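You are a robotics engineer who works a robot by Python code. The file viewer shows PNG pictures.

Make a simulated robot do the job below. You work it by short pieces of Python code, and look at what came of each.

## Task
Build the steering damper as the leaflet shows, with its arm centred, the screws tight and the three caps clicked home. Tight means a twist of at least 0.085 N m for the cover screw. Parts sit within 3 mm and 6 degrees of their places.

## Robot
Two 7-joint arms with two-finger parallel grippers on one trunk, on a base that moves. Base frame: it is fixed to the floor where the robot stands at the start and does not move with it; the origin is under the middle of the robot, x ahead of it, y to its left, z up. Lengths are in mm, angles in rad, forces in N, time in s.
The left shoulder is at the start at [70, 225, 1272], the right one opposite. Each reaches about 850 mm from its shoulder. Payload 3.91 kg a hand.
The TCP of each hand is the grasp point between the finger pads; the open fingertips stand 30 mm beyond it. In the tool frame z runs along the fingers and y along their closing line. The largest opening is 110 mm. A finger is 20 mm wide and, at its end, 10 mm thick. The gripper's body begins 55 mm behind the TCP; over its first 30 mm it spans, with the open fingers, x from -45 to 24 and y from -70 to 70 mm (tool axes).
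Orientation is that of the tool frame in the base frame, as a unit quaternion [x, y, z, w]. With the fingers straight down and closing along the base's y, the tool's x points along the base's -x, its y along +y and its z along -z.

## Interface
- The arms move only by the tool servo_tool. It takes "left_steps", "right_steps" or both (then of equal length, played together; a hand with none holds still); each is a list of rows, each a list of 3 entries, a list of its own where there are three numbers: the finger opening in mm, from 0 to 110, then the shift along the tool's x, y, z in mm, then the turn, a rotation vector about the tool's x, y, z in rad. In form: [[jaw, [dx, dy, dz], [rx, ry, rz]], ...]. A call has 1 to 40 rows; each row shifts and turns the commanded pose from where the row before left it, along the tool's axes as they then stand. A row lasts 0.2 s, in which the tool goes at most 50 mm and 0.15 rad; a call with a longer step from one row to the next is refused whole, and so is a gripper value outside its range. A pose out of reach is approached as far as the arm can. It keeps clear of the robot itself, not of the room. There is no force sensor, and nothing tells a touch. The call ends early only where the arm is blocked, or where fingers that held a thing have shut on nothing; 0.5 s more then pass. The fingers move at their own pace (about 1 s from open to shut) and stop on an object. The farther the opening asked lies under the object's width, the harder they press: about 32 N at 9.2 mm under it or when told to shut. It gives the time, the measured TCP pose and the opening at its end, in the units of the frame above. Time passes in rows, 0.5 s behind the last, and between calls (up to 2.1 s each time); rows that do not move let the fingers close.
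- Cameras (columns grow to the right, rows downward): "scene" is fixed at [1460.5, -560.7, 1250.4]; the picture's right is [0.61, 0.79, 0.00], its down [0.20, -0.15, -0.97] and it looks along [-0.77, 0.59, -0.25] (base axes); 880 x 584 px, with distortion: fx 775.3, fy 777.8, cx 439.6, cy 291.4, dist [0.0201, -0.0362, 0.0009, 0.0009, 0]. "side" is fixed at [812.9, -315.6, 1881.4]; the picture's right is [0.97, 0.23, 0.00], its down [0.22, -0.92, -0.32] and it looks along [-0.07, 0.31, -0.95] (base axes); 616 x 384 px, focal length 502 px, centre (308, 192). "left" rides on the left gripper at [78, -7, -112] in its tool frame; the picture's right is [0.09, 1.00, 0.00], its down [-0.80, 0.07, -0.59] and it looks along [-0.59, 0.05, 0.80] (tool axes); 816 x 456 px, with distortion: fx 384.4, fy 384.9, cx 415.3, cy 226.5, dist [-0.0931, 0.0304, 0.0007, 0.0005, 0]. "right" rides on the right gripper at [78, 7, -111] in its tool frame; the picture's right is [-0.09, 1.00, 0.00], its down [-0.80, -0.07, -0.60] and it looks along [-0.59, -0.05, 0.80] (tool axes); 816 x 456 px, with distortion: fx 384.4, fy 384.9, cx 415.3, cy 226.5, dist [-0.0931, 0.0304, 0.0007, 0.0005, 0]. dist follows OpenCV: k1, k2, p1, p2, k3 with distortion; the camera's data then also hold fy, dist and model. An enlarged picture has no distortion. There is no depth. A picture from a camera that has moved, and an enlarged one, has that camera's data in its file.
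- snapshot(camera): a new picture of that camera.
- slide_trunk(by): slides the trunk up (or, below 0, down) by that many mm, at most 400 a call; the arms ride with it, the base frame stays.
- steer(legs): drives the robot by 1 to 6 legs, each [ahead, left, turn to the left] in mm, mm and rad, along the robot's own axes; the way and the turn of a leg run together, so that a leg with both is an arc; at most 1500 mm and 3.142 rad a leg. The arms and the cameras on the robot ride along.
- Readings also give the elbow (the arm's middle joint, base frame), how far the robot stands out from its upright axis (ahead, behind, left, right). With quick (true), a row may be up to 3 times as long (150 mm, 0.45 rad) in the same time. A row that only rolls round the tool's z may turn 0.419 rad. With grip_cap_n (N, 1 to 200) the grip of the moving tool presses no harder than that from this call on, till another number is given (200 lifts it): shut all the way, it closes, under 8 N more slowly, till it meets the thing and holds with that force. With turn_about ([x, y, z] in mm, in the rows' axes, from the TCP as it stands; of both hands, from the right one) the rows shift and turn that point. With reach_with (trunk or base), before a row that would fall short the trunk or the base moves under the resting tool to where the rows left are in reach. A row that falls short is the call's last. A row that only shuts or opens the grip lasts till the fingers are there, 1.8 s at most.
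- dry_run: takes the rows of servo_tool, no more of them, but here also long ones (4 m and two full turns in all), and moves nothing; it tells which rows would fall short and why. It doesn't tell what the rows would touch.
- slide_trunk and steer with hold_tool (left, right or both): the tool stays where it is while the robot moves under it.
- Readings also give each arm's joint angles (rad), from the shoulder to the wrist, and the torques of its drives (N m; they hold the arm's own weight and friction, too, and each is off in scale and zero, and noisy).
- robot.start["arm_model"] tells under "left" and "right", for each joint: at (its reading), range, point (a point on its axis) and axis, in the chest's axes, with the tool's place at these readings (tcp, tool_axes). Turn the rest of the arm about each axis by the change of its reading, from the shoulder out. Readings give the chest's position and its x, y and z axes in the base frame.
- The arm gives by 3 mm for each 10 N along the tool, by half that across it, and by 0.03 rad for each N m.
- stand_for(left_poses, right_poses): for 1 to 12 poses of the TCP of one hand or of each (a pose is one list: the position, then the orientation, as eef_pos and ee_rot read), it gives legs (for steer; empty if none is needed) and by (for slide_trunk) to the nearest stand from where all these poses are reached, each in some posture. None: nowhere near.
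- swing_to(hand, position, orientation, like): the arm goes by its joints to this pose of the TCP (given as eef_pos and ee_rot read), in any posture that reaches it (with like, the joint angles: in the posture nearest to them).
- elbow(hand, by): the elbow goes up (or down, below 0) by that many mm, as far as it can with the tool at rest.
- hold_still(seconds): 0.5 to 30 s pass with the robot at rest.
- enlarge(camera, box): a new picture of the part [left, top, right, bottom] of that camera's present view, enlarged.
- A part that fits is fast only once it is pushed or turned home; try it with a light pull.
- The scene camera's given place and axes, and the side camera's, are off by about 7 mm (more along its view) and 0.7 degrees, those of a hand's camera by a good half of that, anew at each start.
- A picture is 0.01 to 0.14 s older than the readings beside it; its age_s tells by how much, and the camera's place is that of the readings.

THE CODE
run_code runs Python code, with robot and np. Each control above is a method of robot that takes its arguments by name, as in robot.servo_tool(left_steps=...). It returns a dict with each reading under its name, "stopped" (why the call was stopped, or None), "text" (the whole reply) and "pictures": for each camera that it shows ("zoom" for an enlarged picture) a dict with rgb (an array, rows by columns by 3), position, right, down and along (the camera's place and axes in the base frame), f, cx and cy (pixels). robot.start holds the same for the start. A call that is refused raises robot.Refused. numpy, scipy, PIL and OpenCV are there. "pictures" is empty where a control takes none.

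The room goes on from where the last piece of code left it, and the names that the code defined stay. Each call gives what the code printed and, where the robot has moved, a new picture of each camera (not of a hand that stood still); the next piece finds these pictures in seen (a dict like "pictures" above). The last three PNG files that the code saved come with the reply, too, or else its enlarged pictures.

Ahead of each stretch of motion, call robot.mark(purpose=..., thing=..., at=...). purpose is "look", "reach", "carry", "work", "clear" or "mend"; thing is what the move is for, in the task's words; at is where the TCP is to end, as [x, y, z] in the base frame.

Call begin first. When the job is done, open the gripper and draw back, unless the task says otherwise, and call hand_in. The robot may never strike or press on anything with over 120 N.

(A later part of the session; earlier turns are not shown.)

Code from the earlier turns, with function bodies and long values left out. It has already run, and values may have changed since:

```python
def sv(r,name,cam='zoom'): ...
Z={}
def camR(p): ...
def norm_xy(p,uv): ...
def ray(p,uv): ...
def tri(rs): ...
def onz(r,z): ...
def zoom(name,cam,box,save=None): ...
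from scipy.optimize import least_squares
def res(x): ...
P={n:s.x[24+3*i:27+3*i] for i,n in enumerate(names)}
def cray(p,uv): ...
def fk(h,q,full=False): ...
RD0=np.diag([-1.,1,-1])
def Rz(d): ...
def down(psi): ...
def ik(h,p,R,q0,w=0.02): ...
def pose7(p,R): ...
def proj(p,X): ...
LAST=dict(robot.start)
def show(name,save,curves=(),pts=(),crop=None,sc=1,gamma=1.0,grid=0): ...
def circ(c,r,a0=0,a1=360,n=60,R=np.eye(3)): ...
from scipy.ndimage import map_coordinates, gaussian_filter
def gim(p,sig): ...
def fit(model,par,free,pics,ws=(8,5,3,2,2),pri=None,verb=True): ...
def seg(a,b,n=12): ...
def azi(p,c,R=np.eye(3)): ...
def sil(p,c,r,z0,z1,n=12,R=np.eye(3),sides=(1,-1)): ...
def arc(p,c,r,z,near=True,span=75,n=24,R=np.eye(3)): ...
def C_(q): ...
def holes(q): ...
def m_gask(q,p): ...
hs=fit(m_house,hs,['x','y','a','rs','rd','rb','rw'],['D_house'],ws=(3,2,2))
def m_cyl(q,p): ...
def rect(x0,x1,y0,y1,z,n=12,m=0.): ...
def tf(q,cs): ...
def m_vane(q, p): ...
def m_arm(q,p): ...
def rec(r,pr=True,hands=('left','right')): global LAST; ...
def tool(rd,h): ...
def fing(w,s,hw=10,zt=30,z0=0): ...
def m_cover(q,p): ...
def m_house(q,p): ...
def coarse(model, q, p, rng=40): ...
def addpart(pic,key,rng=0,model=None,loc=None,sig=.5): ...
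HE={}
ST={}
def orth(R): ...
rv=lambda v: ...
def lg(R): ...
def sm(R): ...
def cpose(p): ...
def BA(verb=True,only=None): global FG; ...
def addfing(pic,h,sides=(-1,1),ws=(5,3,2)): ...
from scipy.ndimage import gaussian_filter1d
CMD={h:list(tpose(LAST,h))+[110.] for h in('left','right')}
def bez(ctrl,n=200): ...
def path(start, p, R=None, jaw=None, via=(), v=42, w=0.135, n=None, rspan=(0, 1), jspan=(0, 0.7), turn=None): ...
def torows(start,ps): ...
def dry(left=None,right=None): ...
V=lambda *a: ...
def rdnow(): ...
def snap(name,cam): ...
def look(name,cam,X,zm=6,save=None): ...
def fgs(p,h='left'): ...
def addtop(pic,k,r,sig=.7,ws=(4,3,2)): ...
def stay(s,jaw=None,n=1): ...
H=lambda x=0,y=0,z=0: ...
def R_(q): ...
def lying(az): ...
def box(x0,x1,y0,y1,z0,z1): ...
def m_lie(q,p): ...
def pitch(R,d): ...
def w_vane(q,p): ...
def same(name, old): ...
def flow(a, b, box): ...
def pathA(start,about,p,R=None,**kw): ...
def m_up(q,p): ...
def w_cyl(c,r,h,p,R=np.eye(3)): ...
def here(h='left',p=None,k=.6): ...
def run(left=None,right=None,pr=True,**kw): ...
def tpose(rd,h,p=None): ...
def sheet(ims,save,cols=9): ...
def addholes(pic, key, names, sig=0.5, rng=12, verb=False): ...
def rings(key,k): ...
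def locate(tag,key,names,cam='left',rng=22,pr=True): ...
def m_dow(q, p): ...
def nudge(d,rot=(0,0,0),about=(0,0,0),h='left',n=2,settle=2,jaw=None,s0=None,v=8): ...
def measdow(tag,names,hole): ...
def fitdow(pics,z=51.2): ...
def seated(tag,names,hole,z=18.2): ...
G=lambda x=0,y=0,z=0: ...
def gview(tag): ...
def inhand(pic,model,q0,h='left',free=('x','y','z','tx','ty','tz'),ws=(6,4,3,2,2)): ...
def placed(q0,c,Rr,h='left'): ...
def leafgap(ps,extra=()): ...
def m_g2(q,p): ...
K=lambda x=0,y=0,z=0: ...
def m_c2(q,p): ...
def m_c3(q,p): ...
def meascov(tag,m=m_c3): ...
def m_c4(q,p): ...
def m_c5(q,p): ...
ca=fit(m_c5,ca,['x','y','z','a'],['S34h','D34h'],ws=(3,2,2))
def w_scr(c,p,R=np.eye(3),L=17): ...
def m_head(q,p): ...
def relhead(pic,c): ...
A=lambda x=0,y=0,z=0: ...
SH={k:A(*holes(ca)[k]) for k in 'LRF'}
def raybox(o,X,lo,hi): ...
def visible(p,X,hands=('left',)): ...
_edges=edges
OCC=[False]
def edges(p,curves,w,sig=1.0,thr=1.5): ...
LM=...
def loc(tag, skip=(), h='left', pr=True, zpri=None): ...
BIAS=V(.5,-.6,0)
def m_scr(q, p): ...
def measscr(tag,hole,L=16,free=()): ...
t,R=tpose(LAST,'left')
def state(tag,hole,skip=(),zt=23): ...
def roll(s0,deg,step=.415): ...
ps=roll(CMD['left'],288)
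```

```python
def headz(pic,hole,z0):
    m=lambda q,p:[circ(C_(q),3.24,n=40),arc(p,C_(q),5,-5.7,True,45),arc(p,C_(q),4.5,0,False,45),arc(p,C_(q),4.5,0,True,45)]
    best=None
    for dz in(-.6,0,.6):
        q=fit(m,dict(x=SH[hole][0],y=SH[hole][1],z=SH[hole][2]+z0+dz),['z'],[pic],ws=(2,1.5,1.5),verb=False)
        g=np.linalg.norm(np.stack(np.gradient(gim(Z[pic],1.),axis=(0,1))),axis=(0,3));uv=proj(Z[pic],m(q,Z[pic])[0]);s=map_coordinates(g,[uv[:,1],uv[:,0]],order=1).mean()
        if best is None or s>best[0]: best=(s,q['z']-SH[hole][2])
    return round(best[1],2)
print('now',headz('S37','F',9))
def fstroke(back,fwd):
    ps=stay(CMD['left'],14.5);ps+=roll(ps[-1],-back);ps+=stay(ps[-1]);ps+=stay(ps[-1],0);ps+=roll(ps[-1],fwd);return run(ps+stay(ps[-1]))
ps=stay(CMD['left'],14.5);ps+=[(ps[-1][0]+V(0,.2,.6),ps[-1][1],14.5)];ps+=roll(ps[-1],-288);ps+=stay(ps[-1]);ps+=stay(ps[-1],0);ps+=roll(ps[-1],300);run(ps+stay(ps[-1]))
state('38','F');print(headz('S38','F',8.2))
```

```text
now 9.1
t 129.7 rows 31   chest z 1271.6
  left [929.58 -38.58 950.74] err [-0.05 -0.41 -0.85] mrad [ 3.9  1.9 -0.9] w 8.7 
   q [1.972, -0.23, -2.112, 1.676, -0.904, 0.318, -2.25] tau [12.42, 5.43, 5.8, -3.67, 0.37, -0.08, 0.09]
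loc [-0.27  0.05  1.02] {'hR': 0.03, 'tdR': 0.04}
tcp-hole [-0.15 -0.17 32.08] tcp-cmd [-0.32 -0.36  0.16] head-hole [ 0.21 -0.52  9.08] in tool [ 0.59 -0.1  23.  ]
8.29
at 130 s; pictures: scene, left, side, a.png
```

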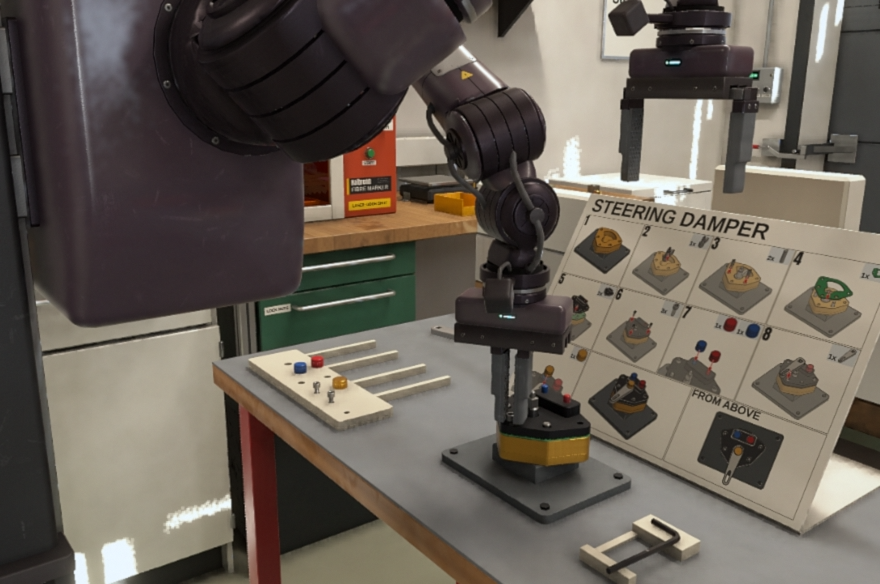

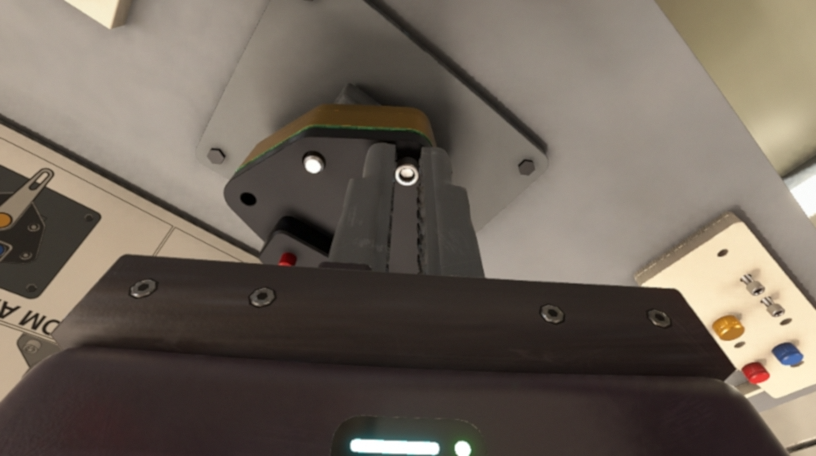

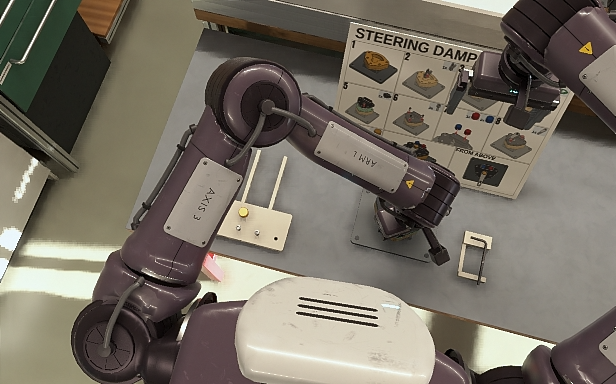

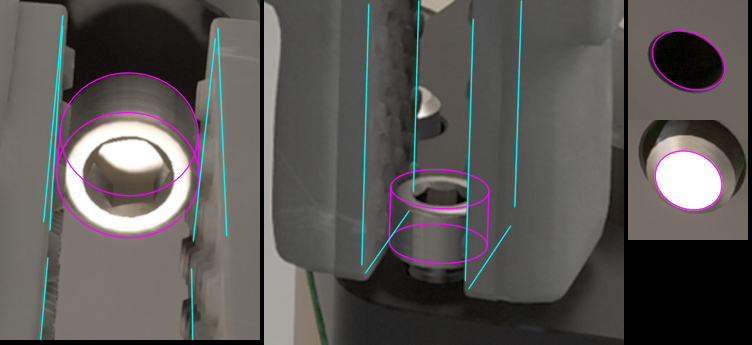

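```python
def hexc(c,th,p,a=2.72):
    t=np.radians(np.linspace(0,360,121));r=a/np.cos((t%(np.pi/3))-np.pi/6);t=t+np.radians(th)
    cs=[c+np.c_[r*np.cos(t),r*np.sin(t),r-3.24]];az=azi(p,c)[0]
    for k in range(6):
        if np.cos(np.radians(th+60*k-az))<-.3:
            e=a/np.cos(np.pi/6)*V(np.cos(np.radians(th+60*k)),np.sin(np.radians(th+60*k)),0);cs.append(c+seg(e-[0,0,.4],e-[0,0,2.8],14))
    return cs
def hexang(pic,c,a=2.72):
    # world azimuth (mod 60) of the socket's corners
    p=Z[pic];im=gim(p,1.2).mean(2);gy,gx=np.gradient(im);S_=[]
    for th in np.arange(0,60,1.):
        s=[]
        for cu in hexc(c,th,p,a):
            uv=proj(p,cu);t=np.gradient(uv,axis=0);t/=np.linalg.norm(t,axis=1)[:,None];co=[uv[:,1],uv[:,0]]
            s.append(np.sqrt(abs(map_coordinates(gx,co,order=1)*t[:,1]-map_coordinates(gy,co,order=1)*t[:,0])).mean())
        S_.append(s[0]+.7*np.mean(s[1:]))
    return float(np.argmax(gaussian_filter1d(S_,1.5,mode='wrap')))
def yawof(R): return np.degrees(np.arctan2(-R[1,0],-R[0,0]))
def state(tag,hole,z0,skip=()):
    look('S'+tag,'scene',SH[hole]+V(0,0,10),6);z=headz('S'+tag,hole,z0);loc(tag,skip=('h'+hole,'s'+hole,*skip),pr=False);t,R=tpose(LAST,'left');look('L'+tag,'left',SH[hole]+V(0,0,z),6)
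    c=relhead('L'+tag,SH[hole]+V(0,0,z));th=hexang('L'+tag,c);print('head z',z,'hex',th,'rel',round((th-yawof(R))%60,1),'tcp-hole',t-SH[hole],'head xy',(c-SH[hole])[:2])
    return [show('L'+tag,None,hexc(c,th,Z['L'+tag]),crop=(298,110,518,340),gamma=.7),show('S'+tag,None,crop=(370,240,510,355),sc=2,gamma=.7)]
fstroke(300,300);ims=state('39','F',7.46)
fstroke(300,300);ims+=state('40','F',6.63);sheet(ims,'a.png')
```

```text
t 137.0 rows 30   chest z 1271.1
  left [930.2  -39.1  951.64] err [ 0.57 -0.93  0.04] mrad [4.1 1.6 0.5] w 8.7 
   q [1.972, -0.229, -2.107, 1.677, -0.911, 0.318, -2.25] tau [12.32, 5.96, 5.96, -3.54, 0.33, -0.23, 0.19]
head z 7.46 hex 52.0 rel 50.0 tcp-hole [ 0.05 -0.53 32.77] head xy [-0.05 -0.23]
t 144.8 rows 30   chest z 1272.2
  left [929.97 -38.22 950.29] err [ 0.35 -0.05 -1.31] mrad [ 1.8  2.5 -2. ] w 8.6 
   q [1.974, -0.234, -2.117, 1.676, -0.897, 0.323, -2.248] tau [13.03, 6.03, 6.47, -4.12, 0.55, 0.01, 0.02]
head z 6.63 hex 51.0 rel 49.1 tcp-hole [-0.25  0.4  31.21] head xy [ 0.13 -0.11]
at 145 s; pictures: scene, side, a.png
```

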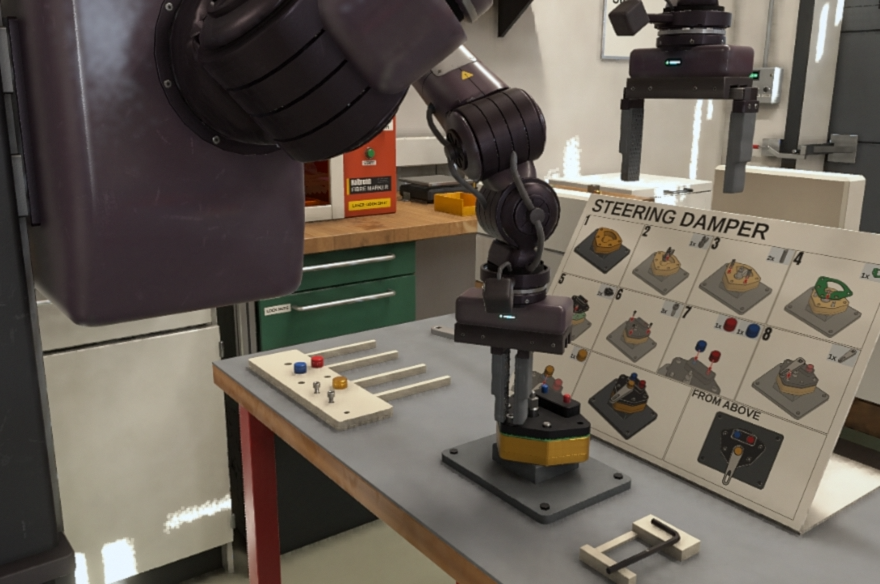

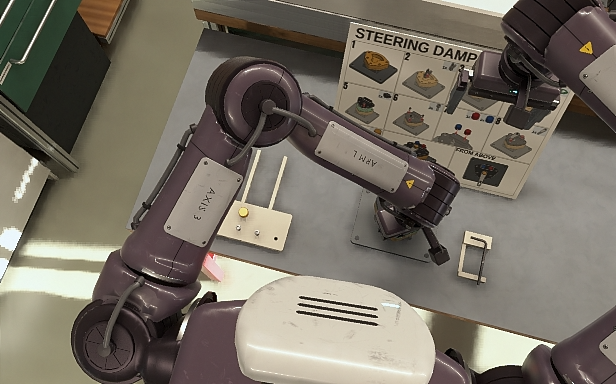

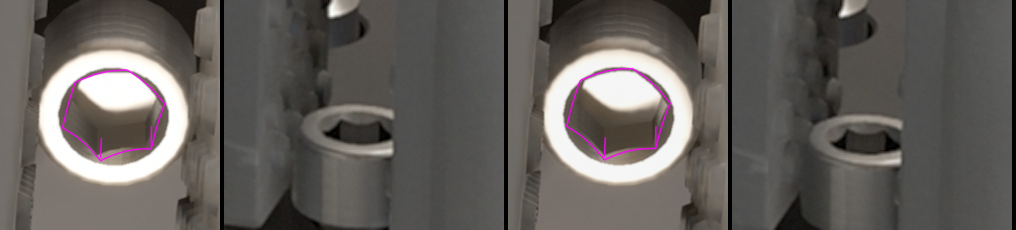

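```python
def toscrew(k,psi,turn,name):
    robot.mark(purpose='clear',thing='cover screw',at=[float(x) for x in CMD['left'][0]]);run(stay(CMD['left'],14.5),pr=False)
    robot.mark(purpose='reach',thing=name,at=[float(x) for x in P[k]+V(0,0,23)])
    s0=CMD['left'];tg=P[k]+V(1,0,38)
    ps=path(s0,tg,down(psi),22,turn=turn,via=[s0[0]+V(0,0,30),s0[0]+V(0,0,58),s0[0]+V(-50,-10,58),tg+V(60,20,70),tg+V(0,0,40)],v=36,w=.147,jspan=(.4,.8),rspan=(.2,.97))
    return run(ps+stay(ps[-1],n=1))
def checkcover(tag,idx):
    look('S%sh'%tag,'scene',H(0,0,12),6);look('D%sh'%tag,'side',H(0,0,12),6)
    m=lambda q,p:[m_cover(q,p)[i] for i in idx]+tf(q,[circ((s*17,34.08,20.05),2.5) for s in(-1,1)])
    q=fit(m,ca,['x','y','z','a'],['S%sh'%tag,'D%sh'%tag],ws=(3,2,2),verb=False);print('cover moved',C_(q)-C_(ca),round(q['a']-ca['a'],2))
def pickscrew(k,tag,hole,psi,name):
    look('L'+tag+'p','left',P[k],5);c=relhead('L'+tag+'p',P[k]);t,R=tpose(LAST,'left');d=c+V(0,0,23)-t;print('pick',d);assert np.linalg.norm(d[:2])<3.5
    CMD['left'][0]=CMD['left'][0]+.6*(t-CMD['left'][0]-(c-P[k]))
    ps=nudge(d,v=8,settle=1,jaw=18);ps+=stay(ps[-1],0);r=run(ps,pr=False);print(r['left_gripper_width']);assert 6<r['left_gripper_width']<10.5
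    robot.mark(purpose='carry',thing=name,at=[float(x) for x in SH[hole]+V(0,0,33)])
    s0=CMD['left'];tg=SH[hole]+V(0,0,45+5)
    via=[s0[0]+V(0,0,25),s0[0]+V(5,0,45)]+([V(850,-70,995),V(985,-65,997),tg+V(8,-10,24)] if hole=='R' else [V(800,-15,985),tg+V(-5,-2,18)])
    ps=path(s0,tg,down(psi),via=via,v=32);ps+=stay(ps[-1],n=2);return run(ps)
toscrew('sc2',-162,76,'second cover screw');checkcover('41',(0,1))
LM.pop('hF');LM['sF']=(SH['F']+V(0,0,6.63),5)
pickscrew('sc2','42','R',-162,'second cover screw')
def m_scr(q,p):  # origin: top of head
    c=C_(q);R=R_(q);L=q['L']
    if p['cam']=='scene': return sil(p,c,2.95,-6-L+1.2,-9,R=R,n=24)+[arc(p,c,3,-6-L+1,True,50,R=R)]+m_head(q,p)
    return m_head(q,p)[::2]+sil(p,c,3,-6-L+1.2,-16,R=R)+[arc(p,c,3,-6-L+1,True,70,R=R)]
def measscr(tag,hole,L=16,free=()):
    ims=loc(tag,skip=('h'+hole,));t,R=tpose(LAST,'left');look('L'+tag,'left',t+R@V(0,0,35),5);look('S'+tag,'scene',SH[hole]+V(0,0,10),6)
    c=t+R@V(0,0,23);q=dict(x=c[0],y=c[1],z=c[2],B=R@RD0,tx=0,ty=0,L=L,ri=3.24,ro=4.44)
    OCC[0]=True;q=fit(m_scr,q,['x','y','z'],['L'+tag,'S'+tag],ws=(10,8,6,4),pri=dict(z=1),verb=False);q=fit(m_scr,q,['x','y','z','tx','ty',*free],['L'+tag,'S'+tag],ws=(4,3,3),pri=dict(tx=.5,ty=.5,z=1));OCC[0]=False
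    tip=C_(q)-R_(q)[:,2]*(6+q['L']);print('head in tool',R.T@(C_(q)-t),'tip in tool',R.T@(tip-t),'tip-hole',tip-SH[hole],'tilt',1000*R_(q)[:2,2])
    sheet([show(n,None,m_scr(q,Z[n])+m_c5(ca,0),crop=c,sc=s,gamma=.7) for n,c,s in(('L'+tag,(280,20,540,400),1),('S'+tag,(360,170,520,380),1.8))]+([np.vstack(ims[:3])] if ims else []),'a.png');return q,tip
BIAS=V(0,0,0);q,tip=measscr('42','R')
```

```text
t 149.8 rows 15   chest z 1271.3
  left [654.48 -96.26 915.59] err [ 0.82 -2.31  0.73] mrad [-0.5  0.1 -0.2] w 20.5 
   q [1.749, 0.808, -2.154, 2.32, -1.148, -0.211, -1.401] tau [9.78, -1.45, 5.52, 1.53, -0.18, 0.27, 0.16]
cover moved [ 0.02  0.02 -0.  ] 0.03
pick [ -0.75   1.02 -15.73]
8.6
t 155.8 rows 20   chest z 1272.9
  left [976.63  15.98 970.04] err [ 0.74 -0.5   0.36] mrad [ 2.8 -1.3 -1.6] w 8.6 
   q [1.815, -0.311, -1.981, 1.29, -1.159, 0.347, -1.204] tau [13.13, 4.48, 6.04, -2.7, -0.02, 0.25, 0.1]
Traceback (most recent call last):
  File "code63", line 33, in <module>
    BIAS=V(0,0,0);q,tip=measscr('42','R')
                        ~~~~~~~^^^^^^^^^^
  File "code63", line 28, in measscr
    ims=loc(tag,skip=('h'+hole,));t,R=tpose(LAST,'left');look('L'+tag,'left',t+R@V(0,0,35),5);look('S'+tag,'scene',SH[hole]+V(0,0,10),6)
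  File "code58", line 33, in loc
    s=least_squares(f,np.zeros(6),loss='cauchy',f_scale=2,x_scale=[1,1,1,.002,.002,.002]) if not obs else least_squares(f,least_squares(f,np.zeros(6),loss='soft_l1',x_scale=[1,1,1,.002,.002,.002]).x,loss='cauchy',f_scale=2.5,x_scale=[1,1,1,.002,.002,.002])
      ~~~~~~~~~~~~~^^^^^^^^^^^^^^^^^^^^^^^^^^^^^^^^^^^^^^^^^^^^^^^^^^^^^^^^^^^^^^^^^^^^^^
  File "code58", line 32, in f
    return np.r_[np.concatenate([np.cross(R@d,c-o) for k,c,d in obs])/.08,(x[:3]-BIAS)/.55,x[3:]/.001,[] if zpri is None else [(t[2]-zpri)/.1]]
                 ~~~~~~~~~~~~~~^^^^^^^^^^^^^^^^^^^^^^^^^^^^^^^^^^^^^^
ValueError: need at least one array to concatenate
at 156 s; pictures: scene, left, side, 520_zoom.png, 522_zoom.png, 524_zoom.png
```

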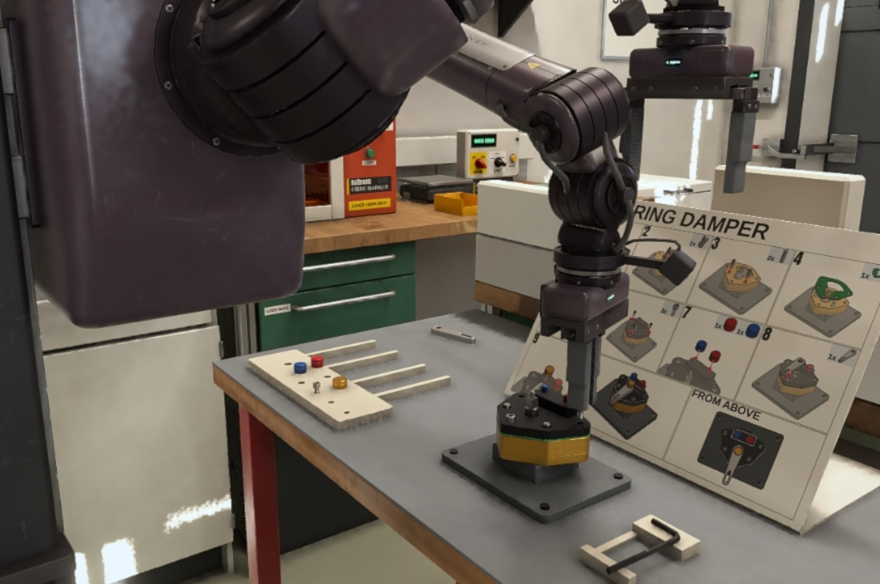

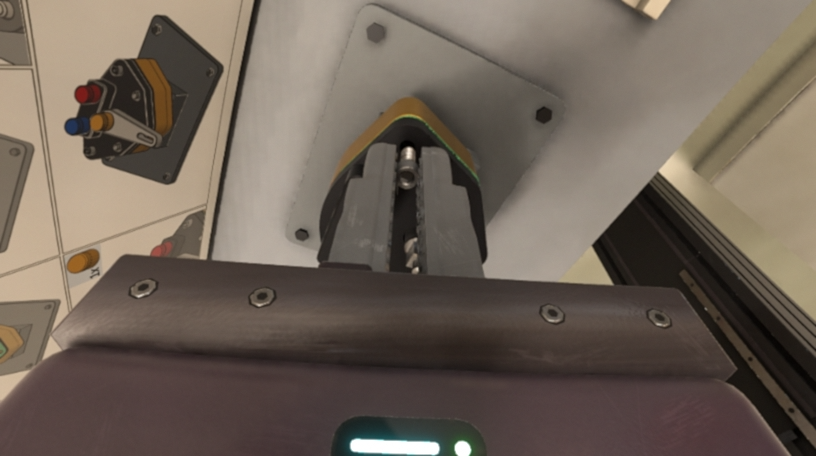

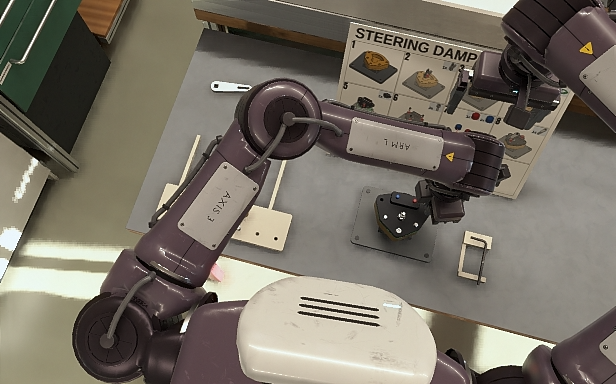

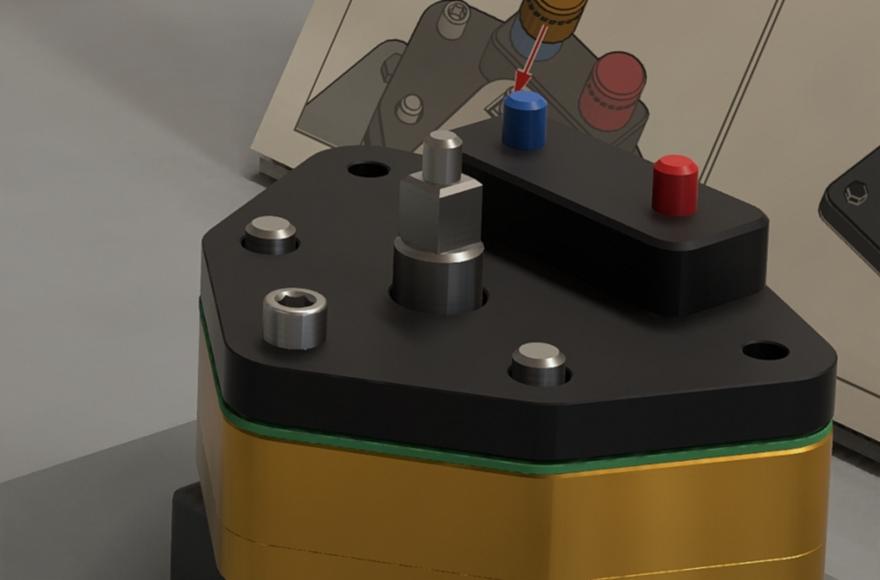

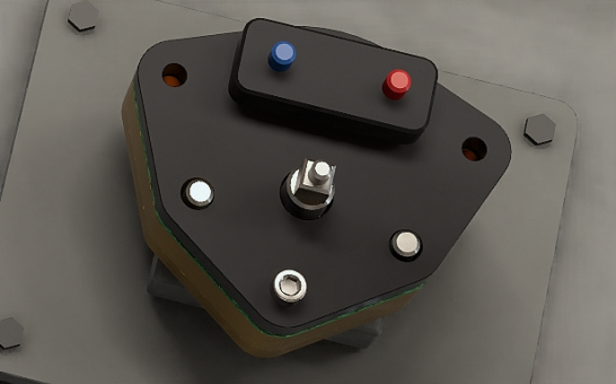

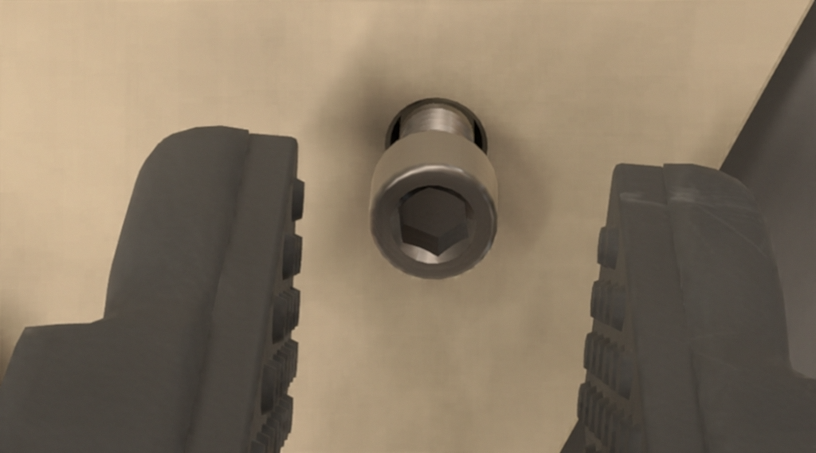

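```python
def m_bolt(q,p):
    v=circ(C_(q),q['r'],q['a'],q['a']+360,7);return [seg(v[i]+(v[i+1]-v[i])*.15,v[i]+(v[i+1]-v[i])*.85,8) for i in range(6)]
Z['s_plate']=look('s_plate','scene',V(1003,40,862),6);look('s_plate2','scene',V(1000,-62,862),6);look('s_plate3','scene',V(858,-58,862),6)
BO={};ims=[]
for k,uv,sp in(('bRL',(188,48),None),('bRR',(492,124),'s_plate'),('bFR',(451,340),'s_plate2'),('bFL',(137,259),'s_plate3')):
    z=BO['bRR']['z'] if 'bRR' in BO else 863.5
    c=onz(cray(Z['d_house'],uv),z);best=[]
    q=fit(m_bolt,dict(x=c[0],y=c[1],z=z,r=5,a=28.5),['x','y','r','a'],['d_house'],ws=(2,1.5,1),verb=False)
    if sp: q=fit(m_bolt,q,['x','y','z','r','a'],['d_house',sp],ws=(3,2,1.5),verb=False);ims.append(show(sp,None,m_bolt(q,0),crop=(340,215,540,365),sc=1.6,gamma=.6))
    BO[k]=q;print(k,{a:round(float(b),2) for a,b in q.items()},Rz(hs['a']).T@(C_(q)-H()))
    ims.append(show('d_house',None,m_bolt(q,0),crop=(uv[0]-20,uv[1]-20,uv[0]+20,uv[1]+20),sc=6,gamma=.6))
sheet(ims,'a.png')
t,R=tpose(LAST,'left');look('L42','left',t+R@V(0,0,35),5);look('S42','scene',SH['R']+V(0,0,10),6);look('D42','side',SH['R']+V(0,0,10),6)
sheet([show(n,None,w_scr(t+R@V(0,0,23),Z[n],L=16)+m_c5(ca,0),crop=c,sc=s,gamma=.6) for n,c,s in(('L42',(280,20,540,430),1),('S42',(350,170,530,390),1.85),('D42',(240,120,380,260),2.9))],'b.png',3)
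```

```text
bRL {'x': 858.58, 'y': 51.54, 'z': 863.5, 'r': 5.06, 'a': 28.48} [-73.22  58.01 -44.72]
bRR {'x': 1004.68, 'y': 47.73, 'z': 863.12, 'r': 5.05, 'a': 28.61} [ 72.92  58.13 -45.09]
bFR {'x': 1001.62, 'y': -58.2, 'z': 862.92, 'r': 5.05, 'a': 29.0} [ 72.71 -47.85 -45.3 ]
bFL {'x': 855.61, 'y': -54.24, 'z': 862.95, 'r': 5.06, 'a': 29.08} [-73.35 -47.81 -45.26]
at 156 s; pictures: a.png, b.png
```

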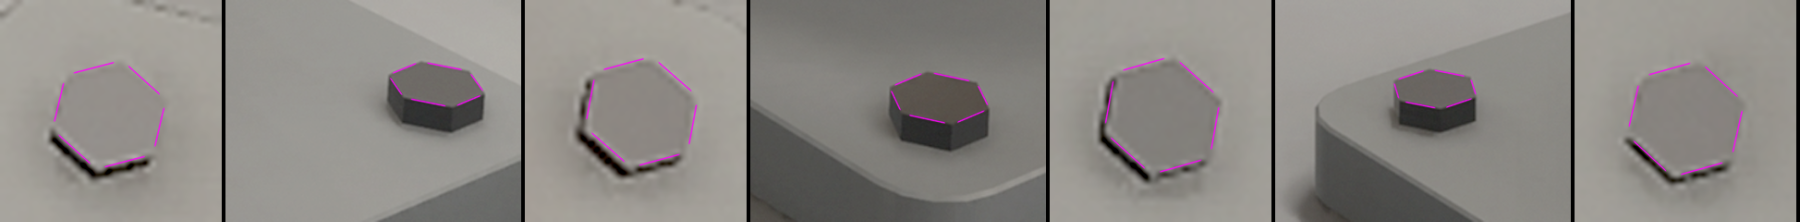

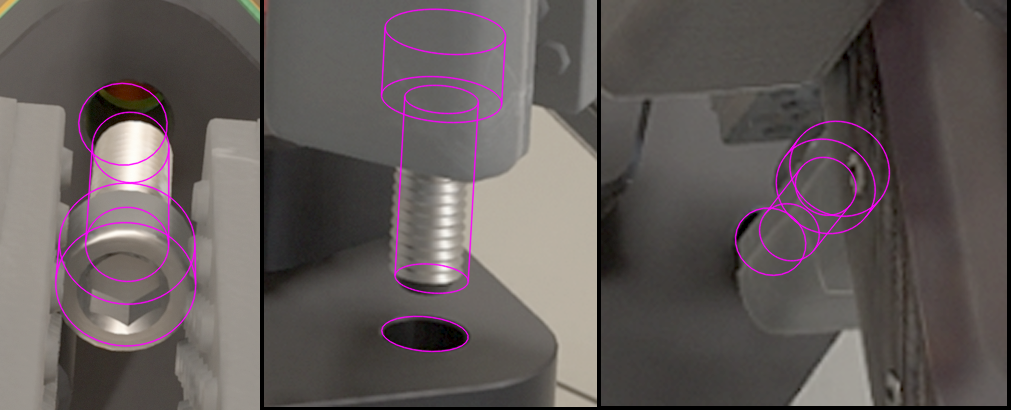

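```python
for k,(x,y) in dict(bRL=(-73.25,58.15),bRR=(72.85,58.15),bFR=(72.75,-47.85),bFL=(-73.3,-47.85)).items(): LM[k]=(H(x,y,-45.25),5.05)
def loc(tag,skip=(),h='left',pr=True,zpri=None,arcs=()):
    k0=(LAST['t'],h);ST.pop(k0,None);p0=snap(None,h);t0,R0=tpose(LAST,h,p0);obs=[];ims=[];o0=cpose(p0)[0];Ra=Rz(hs['a'])
    for k,(c,r) in LM.items():
        u,v=proj(p0,c)[0]
        if not(30<u<786 and 16<v<300): continue
        if k not in arcs and (k in skip or visible(p0,circ(c,r+.5,n=16)).mean()<.8): continue
        if k[0]=='b' and any(raybox(Ra.T@(o0-H()),(circ(c,6,n=8)-H())@Ra,V(*lo),V(*hi)).any() for lo,hi in[((-56,5,-30),(56,42,12)),((-43,-22,-30),(43,52,12)),((-22,-41,-30),(22,0,12))]): continue
        p=look('_lm',h,c,4);m=lambda q,p:[circ(C_(q),r)];q=dict(x=c[0],y=c[1],z=c[2])
        if k[0]=='s': m=m_head
        if k[0]=='b': m=lambda q,p:m_bolt(dict(q,r=r,a=28.5),p)
        if k in arcs: m=lambda q,p:[arc(p,C_(q),r,0,True,85,50)]
        q=fit(m,coarse(m,q,p,22),['x','y'],[p],ws=(3,2,1.5),verb=False);uv=proj(p,C_(q))[0];o,d=cray(p,uv);obs.append((k,c,R0.T@d))
        u,v=np.clip(uv,60,[756,393]).astype(int);ims.append(show(p,None,m(q,p),crop=(u-60,v-60,u+60,v+60),gamma=.7))
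    if not obs: print('no landmarks');return ims
    def f(x):
        t=t0+x[:3];R=rv(x[3:])@R0;o=t+R@HE[h][:3]
        return np.r_[np.concatenate([np.cross(R@d,c-o)/(.16 if k[0]=='b' else .08) for k,c,d in obs]),(x[:3]-BIAS)/.6,x[3:]/.001,[] if zpri is None else [(t[2]-zpri)/.1]]
    s=least_squares(f,least_squares(f,np.zeros(6),loss='soft_l1',x_scale=[1,1,1,.002,.002,.002]).x,loss='cauchy',f_scale=2.5,x_scale=[1,1,1,.002,.002,.002])
    t=t0+s.x[:3];R=rv(s.x[3:])@R0;tr,Rr=tool(LAST,h);ST[k0]=np.r_[t-tr,lg(R@Rr.T)]
    if pr: print('loc',s.x[:3],{k:round(float(np.linalg.norm(s.fun[3*i:3*i+3])),1) for i,(k,c,d) in enumerate(obs)})
    return ims
def measscr(tag,hole,L=16,free=()):
    ims=loc(tag,arcs=('h'+hole,));t,R=tpose(LAST,'left');look('L'+tag,'left',t+R@V(0,0,35),5);look('S'+tag,'scene',SH[hole]+V(0,0,10),6)
    c=t+R@V(0,0,23);q=dict(x=c[0],y=c[1],z=c[2],B=R@RD0,tx=0,ty=0,L=L,ri=3.24,ro=4.44)
    OCC[0]=True;q=fit(m_scr,q,['x','y','z'],['L'+tag,'S'+tag],ws=(10,8,6,4),pri=dict(z=1),verb=False);q=fit(m_scr,q,['x','y','z','tx','ty',*free],['L'+tag,'S'+tag],ws=(4,3,3),pri=dict(tx=.5,ty=.5,z=1),verb=False);OCC[0]=False
    tip=C_(q)-R_(q)[:,2]*(6+q['L']);print('head in tool',R.T@(C_(q)-t),'tip in tool',R.T@(tip-t),'tip-hole',tip-SH[hole],'tilt',1000*R_(q)[:2,2])
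    sheet([show(n,None,m_scr(q,Z[n])+m_c5(ca,0),crop=c,sc=s,gamma=.7) for n,c,s in(('L'+tag,(280,60,540,400),.8),('S'+tag,(360,200,520,380),1.5))]+([np.vstack(ims[:2])] if ims else []),'a.png');return q,tip
q,tip=measscr('42','R');d=SH['R']-tip
if np.linalg.norm(d[:2])<1.2:
    t,R=tpose(LAST,'left');CMD['left'][0]=t.copy()
    ps=nudge(V(d[0],d[1],d[2]+2),n=2,settle=1);ps+=nudge(V(0,0,-15.6),s0=ps[-1],v=4,settle=2);r=run(ps)
    loc('43',skip=('hR',));t,R=tpose(LAST,'left');print('tcp-hole',t-SH['R'],'tcp-cmd',t-CMD['left'][0])
    if t[2]-SH['R'][2]<34:
        robot.mark(purpose='work',thing='second cover screw',at=[float(x) for x in t])
        ps=roll(CMD['left'],54,.25);run(ps+stay(ps[-1]));sheet(state('44','R',9.7),'b.png')
```

```text
loc [-0.57  0.31 -0.35] {'hR': 0.6, 'bRL': 0.5, 'bRR': 0.8, 'bFR': 0.7}
head in tool [-0.63 -0.09 23.08] tip in tool [-0.25  0.31 45.08] tip-hole [ 0.09 -0.41  4.94] tilt [-23.51   8.37]
t 158.1 rows 11   chest z 1272.0
  left [977.11  15.29 951.71] err [ 1.14 -1.41  0.56] mrad [ 1.7 -2.4 -0.8] w 8.5 
   q [1.778, -0.323, -2.011, 1.267, -1.136, 0.33, -1.21] tau [13.09, 4.76, 5.02, -3.39, -0.27, -0.39, 0.05]
loc [-1.08  1.1   0.24] {'bRL': 0.1, 'bRR': 0.3, 'bFR': 0.3}
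tcp-hole [ 0.13 -0.08 32.27] tcp-cmd [ 0.06 -0.31  0.8 ]
t 159.3 rows 5   chest z 1272.2
  left [977.25  14.65 952.14] err [ 1.28 -2.05  0.98] mrad [-3.  -2.4  0.2] w 8.5 
   q [1.824, -0.339, -2.066, 1.288, -1.065, 0.384, -2.107] tau [13.23, 5.67, 4.2, -4.05, -0.46, -0.55, 0.11]
head z 9.7 hex 25.0 rel 0.9 tcp-hole [ 0.24 -0.36 32.3 ] head xy [ 0.13 -0.19]
at 159 s; pictures: scene, left, side, a.png, b.png
```

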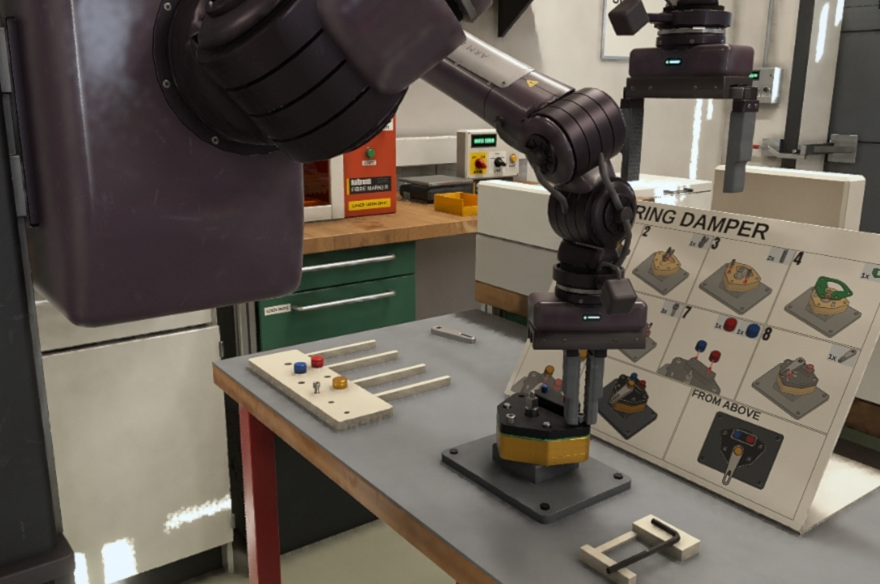

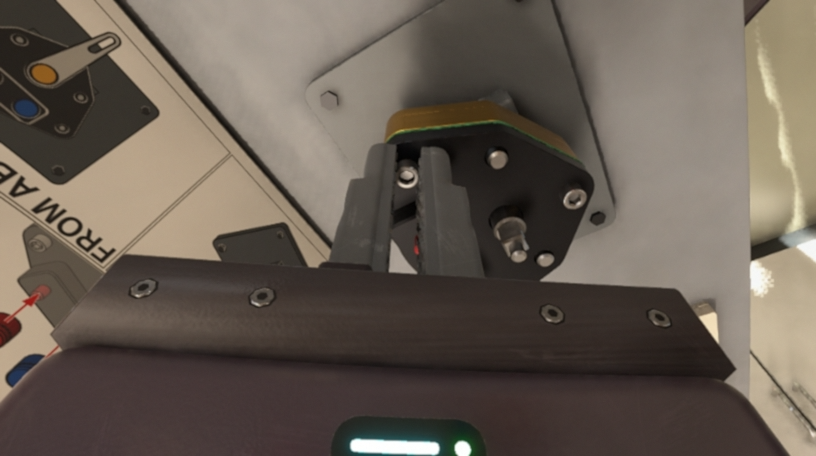

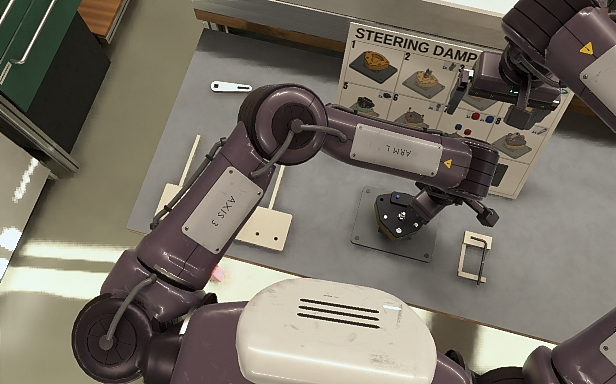

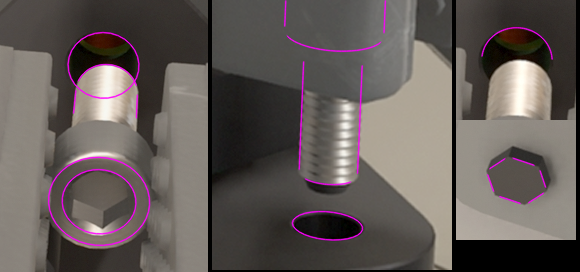

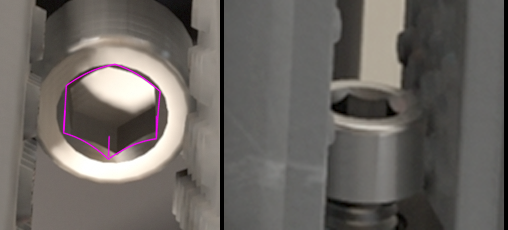

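```python
def joints(h,rd=None):
    rd=rd or LAST;Rc_=np.array(rd['chest axes']).T;return fk(h,rd[h+'_joint angles'],True)[2]@Rc_.T+rd['chest position']
print('left j5',joints('left')[4],'right cam',cpose(snap(None,'right'))[0])
LM.pop('hR');LM['sR']=(SH['R']+V(0,0,9.7),5)
robot.mark(purpose='clear',thing='second cover screw',at=[float(x) for x in CMD['left'][0]]);run(stay(CMD['left'],14),pr=False)
robot.mark(purpose='reach',thing='third cover screw',at=[float(x) for x in P['sc1']+V(0,0,23)])
s0=CMD['left'];tg=P['sc1']+V(.5,1,38)
ps=path(s0,tg,down(-145),22,turn=71,via=[s0[0]+V(0,0,25),s0[0]+V(0,0,42),s0[0]+V(-25,-3,44),s0[0]+V(-90,-15,46),tg+V(60,20,60),tg+V(0,0,40)],v=34,w=.147,jspan=(.4,.8),rspan=(.25,.97));print([p[0].round() for p in ps[:6]])
run(ps+stay(ps[-1]));checkcover('45',(0,));print('R head',headz('S45h','R',9.7),'F',headz('S45h','F',6.6))
pickscrew('sc1','46','L',-145,'third cover screw')
BIAS=V(-.3,.4,0);q,tip=measscr('46','L')
```

```text
left j5 [ 973.92  -17.26 1213.01] right cam [ 997.22   29.32 1297.08]
[array([976.,  17., 956.]), array([976.,  17., 969.]), array([971.,  16., 990.]), array([941.,  12., 995.]), array([908.,   5., 996.]), array([875.,  -4., 994.])]
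t 164.7 rows 18   chest z 1271.7
  left [613.16 -91.86 915.09] err [-0.07 -0.08  0.24] mrad [-1.6  0.9  0.6] w 21.6 
   q [1.787, 0.977, -2.211, 2.321, -1.145, -0.22, -1.274] tau [9.4, -1.94, 5.38, 1.69, -0.23, 0.27, 0.16]
cover moved [0.   0.02 0.01] 0.01
R head 9.74 F 6.62
pick [  0.09  -1.66 -15.24]
8.4
t 170.0 rows 16   chest z 1272.1
  left [886.72  18.11 970.09] err [ 0.86 -0.65  0.41] mrad [ 2.7 -0.7 -0.4] w 8.4 
   q [1.784, 0.007, -1.925, 1.595, -1.211, 0.197, -0.946] tau [13.78, 2.41, 6.71, -1.63, -0.14, 0.17, 0.14]
loc [-1.37 -0.22  0.07] {'hL': 2.0, 'tdL': 0.3, 'tdR': 1.1, 'tip': 0.7, 'pB': 0.7, 'pR': 0.4, 'sF': 0.6, 'bRL': 0.6, 'bFR': 0.5}
head in tool [-0.54 -0.06 23.57] tip in tool [-0.1   0.06 45.57] tip-hole [-0.52 -0.85  4.92] tilt [-20.29 -10.13]
at 170 s; pictures: scene, left, side, a.png
```

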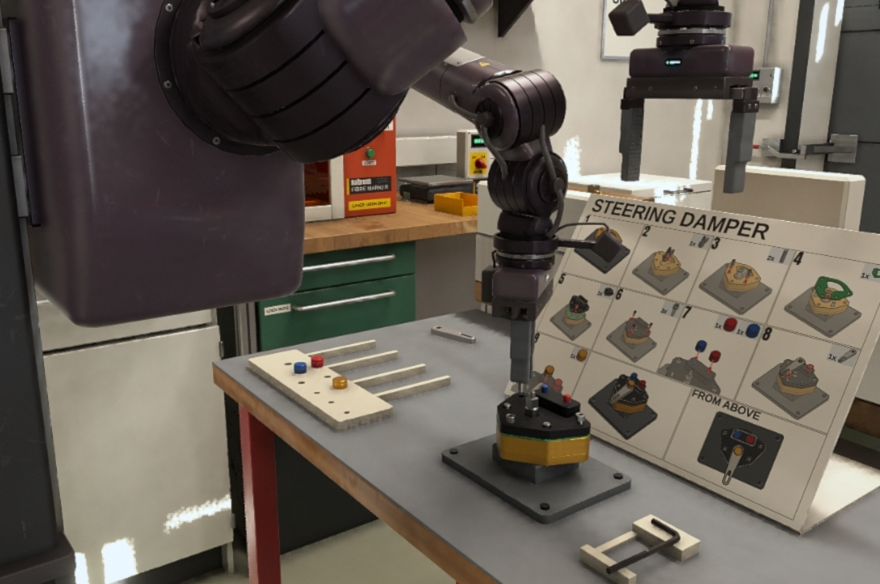

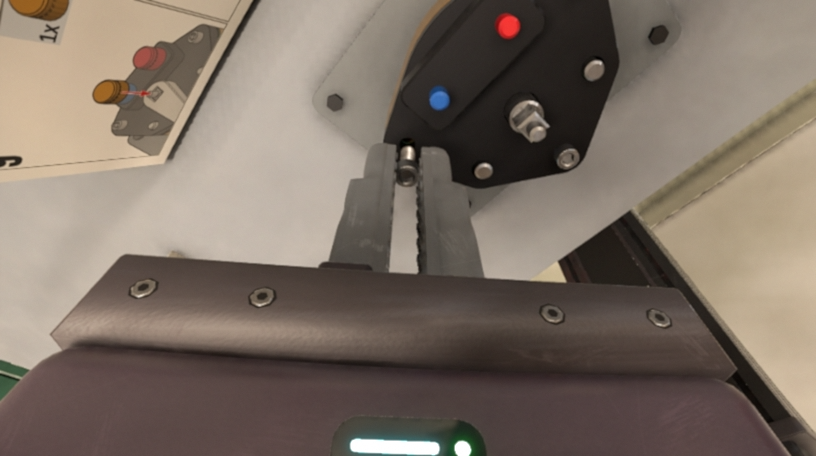

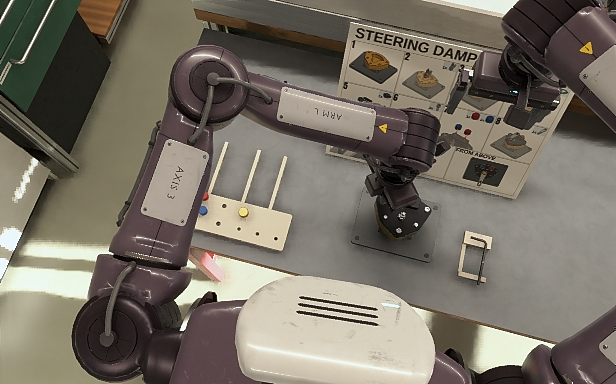

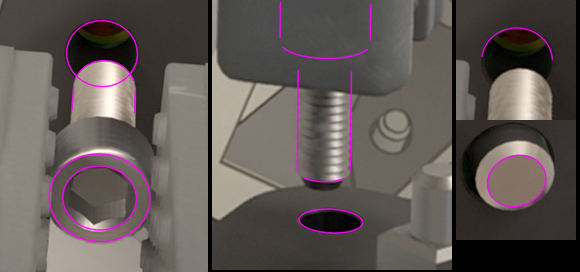

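```python
d=SH['L']-tip;t,R=tpose(LAST,'left');CMD['left'][0]=t.copy()
ps=nudge(V(d[0],d[1],d[2]+2),n=2,settle=1);ps+=nudge(V(0,0,-15.6),s0=ps[-1],v=4,settle=2);r=run(ps)
loc('47',skip=('hL',));t,R=tpose(LAST,'left');print('tcp-hole',t-SH['L'],'tcp-cmd',t-CMD['left'][0])
assert t[2]-SH['L'][2]<34.3
robot.mark(purpose='work',thing='third cover screw',at=[float(x) for x in t])
ps=roll(CMD['left'],49,.25);run(ps+stay(ps[-1]));ims=state('48','L',9.7)
LM.pop('hL');LM['sL']=(SH['L']+V(0,0,9.72),5)
# key frame: origin at the long end, z along the long leg toward the bend, x along the short leg
def hexring(z,af=5): return circ((0,0,z),af/np.sqrt(3),30,390,7)
def w_key(q,p):
    L,Sx,rb=q['L'],q['S'],q['rb'];h=hexring(0);cs=[h]
    for x,y,_ in h[:6]:
        a=np.radians(np.linspace(0,90,10));cs.append(np.vstack([[x,y,0],np.c_[rb-(rb-x)*np.cos(a),y+0*a,L-rb+(rb-x)*np.sin(a)],[Sx,y,L-x]]))
    cs.append(np.c_[Sx+0*h[:,0],h[:,1],L-h[:,0]]);return tf(q,cs)
def keysil(q,p,z0,z1,n=30,short=False):
    h=hexring(0,q.get('af',5))[:6];o=R_(q).T@(cpose(p)[0]-C_(q))
    if short: o=V(q['L']-o[2],o[1],0)
    s=h[:,0]*o[1]-h[:,1]*o[0];e=[h[s.argmax()],h[s.argmin()]]
    return tf(q,[seg((z0,y,q['L']-x),(z1,y,q['L']-x),n) if short else seg((x,y,z0),(x,y,z1),n) for x,y,_ in e])
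def m_key(q,p):
    h=hexring(0);ends=[seg(h[i],h[i+1],6) for i in (range(6) if p['cam']=='scene' else (0,1))];ends+=[np.c_[q['S']+0*e[:,0],e[:,1],q['L']-e[:,0]] for e in ends[:2]]
    return keysil(q,p,2,q['L']-15)+keysil(q,p,14,q['S']-1,15,True)+tf(q,ends)
zk=Rz(88.4)@V(1,0,0);xk=Rz(178.4)@V(1,0,0)
ky=dict(x=P['keylong'][0],y=P['keylong'][1],z=P['keylong'][2],B=np.c_[xk,np.cross(zk,xk),zk],tx=0,ty=0,tz=0,L=92,S=30,rb=9)
look('S48k','scene',V(1098,-46,863),6);look('D48k','side',V(1098,-46,863),6)
ky=fit(m_key,ky,['x','y','z','tz','L','S'],['S48k','D_key'],ws=(6,4,3,2));print(R_(ky))
sheet(ims+[show('S48k',None,w_key(ky,0),gamma=.6,crop=(200,120,720,520),sc=1),show('D_key',None,w_key(ky,0),gamma=.6,crop=(220,30,420,370),sc=1.2)],'a.png')
```

```text
t 172.3 rows 11   chest z 1272.1
  left [887.92  19.32 952.31] err [2.05 0.58 0.66] mrad [ 1.   0.2 -0.4] w 8.4 
   q [1.751, -0.01, -1.95, 1.566, -1.19, 0.176, -0.958] tau [12.52, 1.28, 5.99, -1.07, 0.4, 0.03, 0.12]
loc [-1.46 -0.39  0.2 ] {'tdL': 0.3, 'tdR': 1.6, 'tip': 1.1, 'pB': 3.7, 'pR': 3.1, 'sF': 0.9, 'bRL': 1.4, 'bFR': 0.6}
tcp-hole [ 0.6   0.17 32.83] tcp-cmd [0.58 0.19 0.86]
t 173.5 rows 5   chest z 1272.1
  left [888.08  18.16 952.13] err [ 2.21 -0.58  0.48] mrad [-1.8 -0.9 -0.9] w 8.3 
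   q [1.869, -0.061, -2.086, 1.597, -1.031, 0.283, -1.731] tau [13.14, 4.02, 5.05, -3.33, 0.5, -1.13, 0.11]
head z 9.23 hex 49.0 rel 3.1 tcp-hole [ 0.71 -0.22 32.54] head xy [-0.16 -0.02]
{'x': np.float64(1111.25), 'y': np.float64(-94.29), 'z': np.float64(864.53), 'tz': -2.22, 'L': 89.92, 'S': 34.21} med 0.19 n 226 / 252
[[-1.    0.    0.07]
 [ 0.07  0.    1.  ]
 [ 0.    1.    0.  ]]
at 174 s; pictures: scene, left, side, a.png
```

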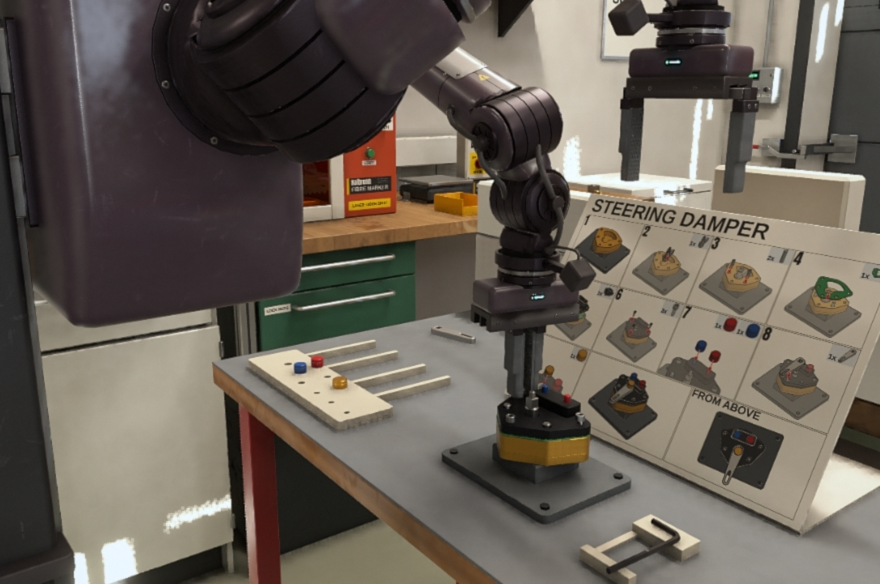

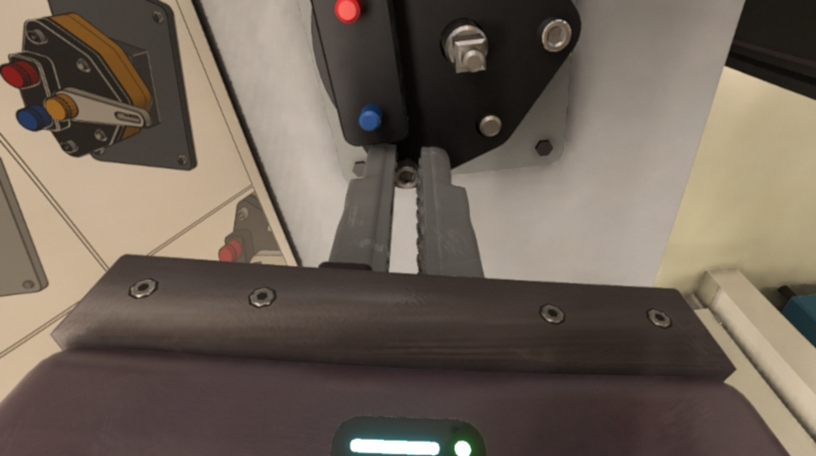

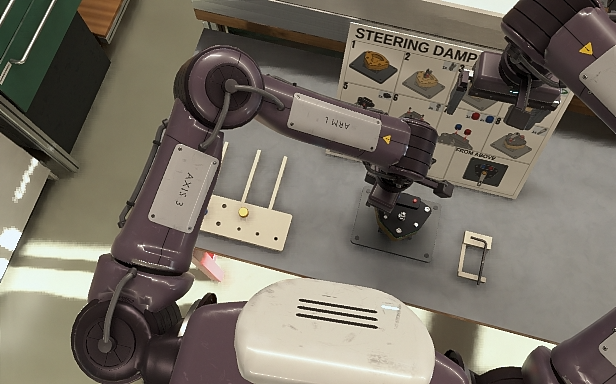

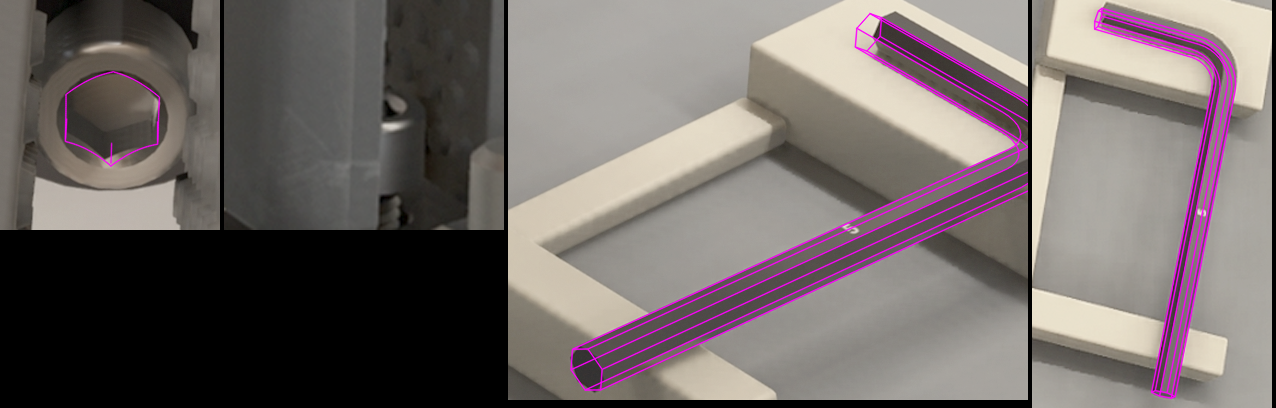

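```python
def hexring(z,af=5): return circ((0,0,z),af/np.sqrt(3),0,360,7)
ky.update(L=91,S=32,rb=10,af=5)
def m_key(q,p):
    h=hexring(0);ends=[seg(h[i],h[i+1],6) for i in (range(6) if p['cam']=='scene' else (0,1,2))];ends+=[np.c_[q['S']+0*e[:,0],e[:,1],q['L']-e[:,0]] for e in ends[:2]]
    return keysil(q,p,2,q['L']-15)+keysil(q,p,14,q['S']-1,15,True)+tf(q,ends)
ky=fit(m_key,ky,['x','y','z','tz','L','S','af'],['S48k','D_key'],ws=(8,6,4,3,2))
sheet([show('S48k',None,gamma=.4,crop=(245,440,325,520),sc=4),show('S48k',None,w_key(ky,0),gamma=.5,crop=(240,110,800,520),sc=1),show('D_key',None,w_key(ky,0),gamma=.6,crop=(220,20,420,370),sc=1.2)],'a.png')
for uv in[(364,310),(398,150),(240,200)]: print(R_(ky).T@(onz(cray(Z['d_key'],uv),862)-C_(ky)))
```

```text
{'x': np.float64(1111.3), 'y': np.float64(-94.22), 'z': np.float64(864.58), 'tz': -2.21, 'L': 92.14, 'S': 33.04, 'af': 5.04} med 0.22 n 250 / 258
[-11.94  -2.58  17.2 ]
[-13.05  -2.58  80.12]
[39.84 -2.58 44.1 ]
at 174 s; pictures: a.png
```

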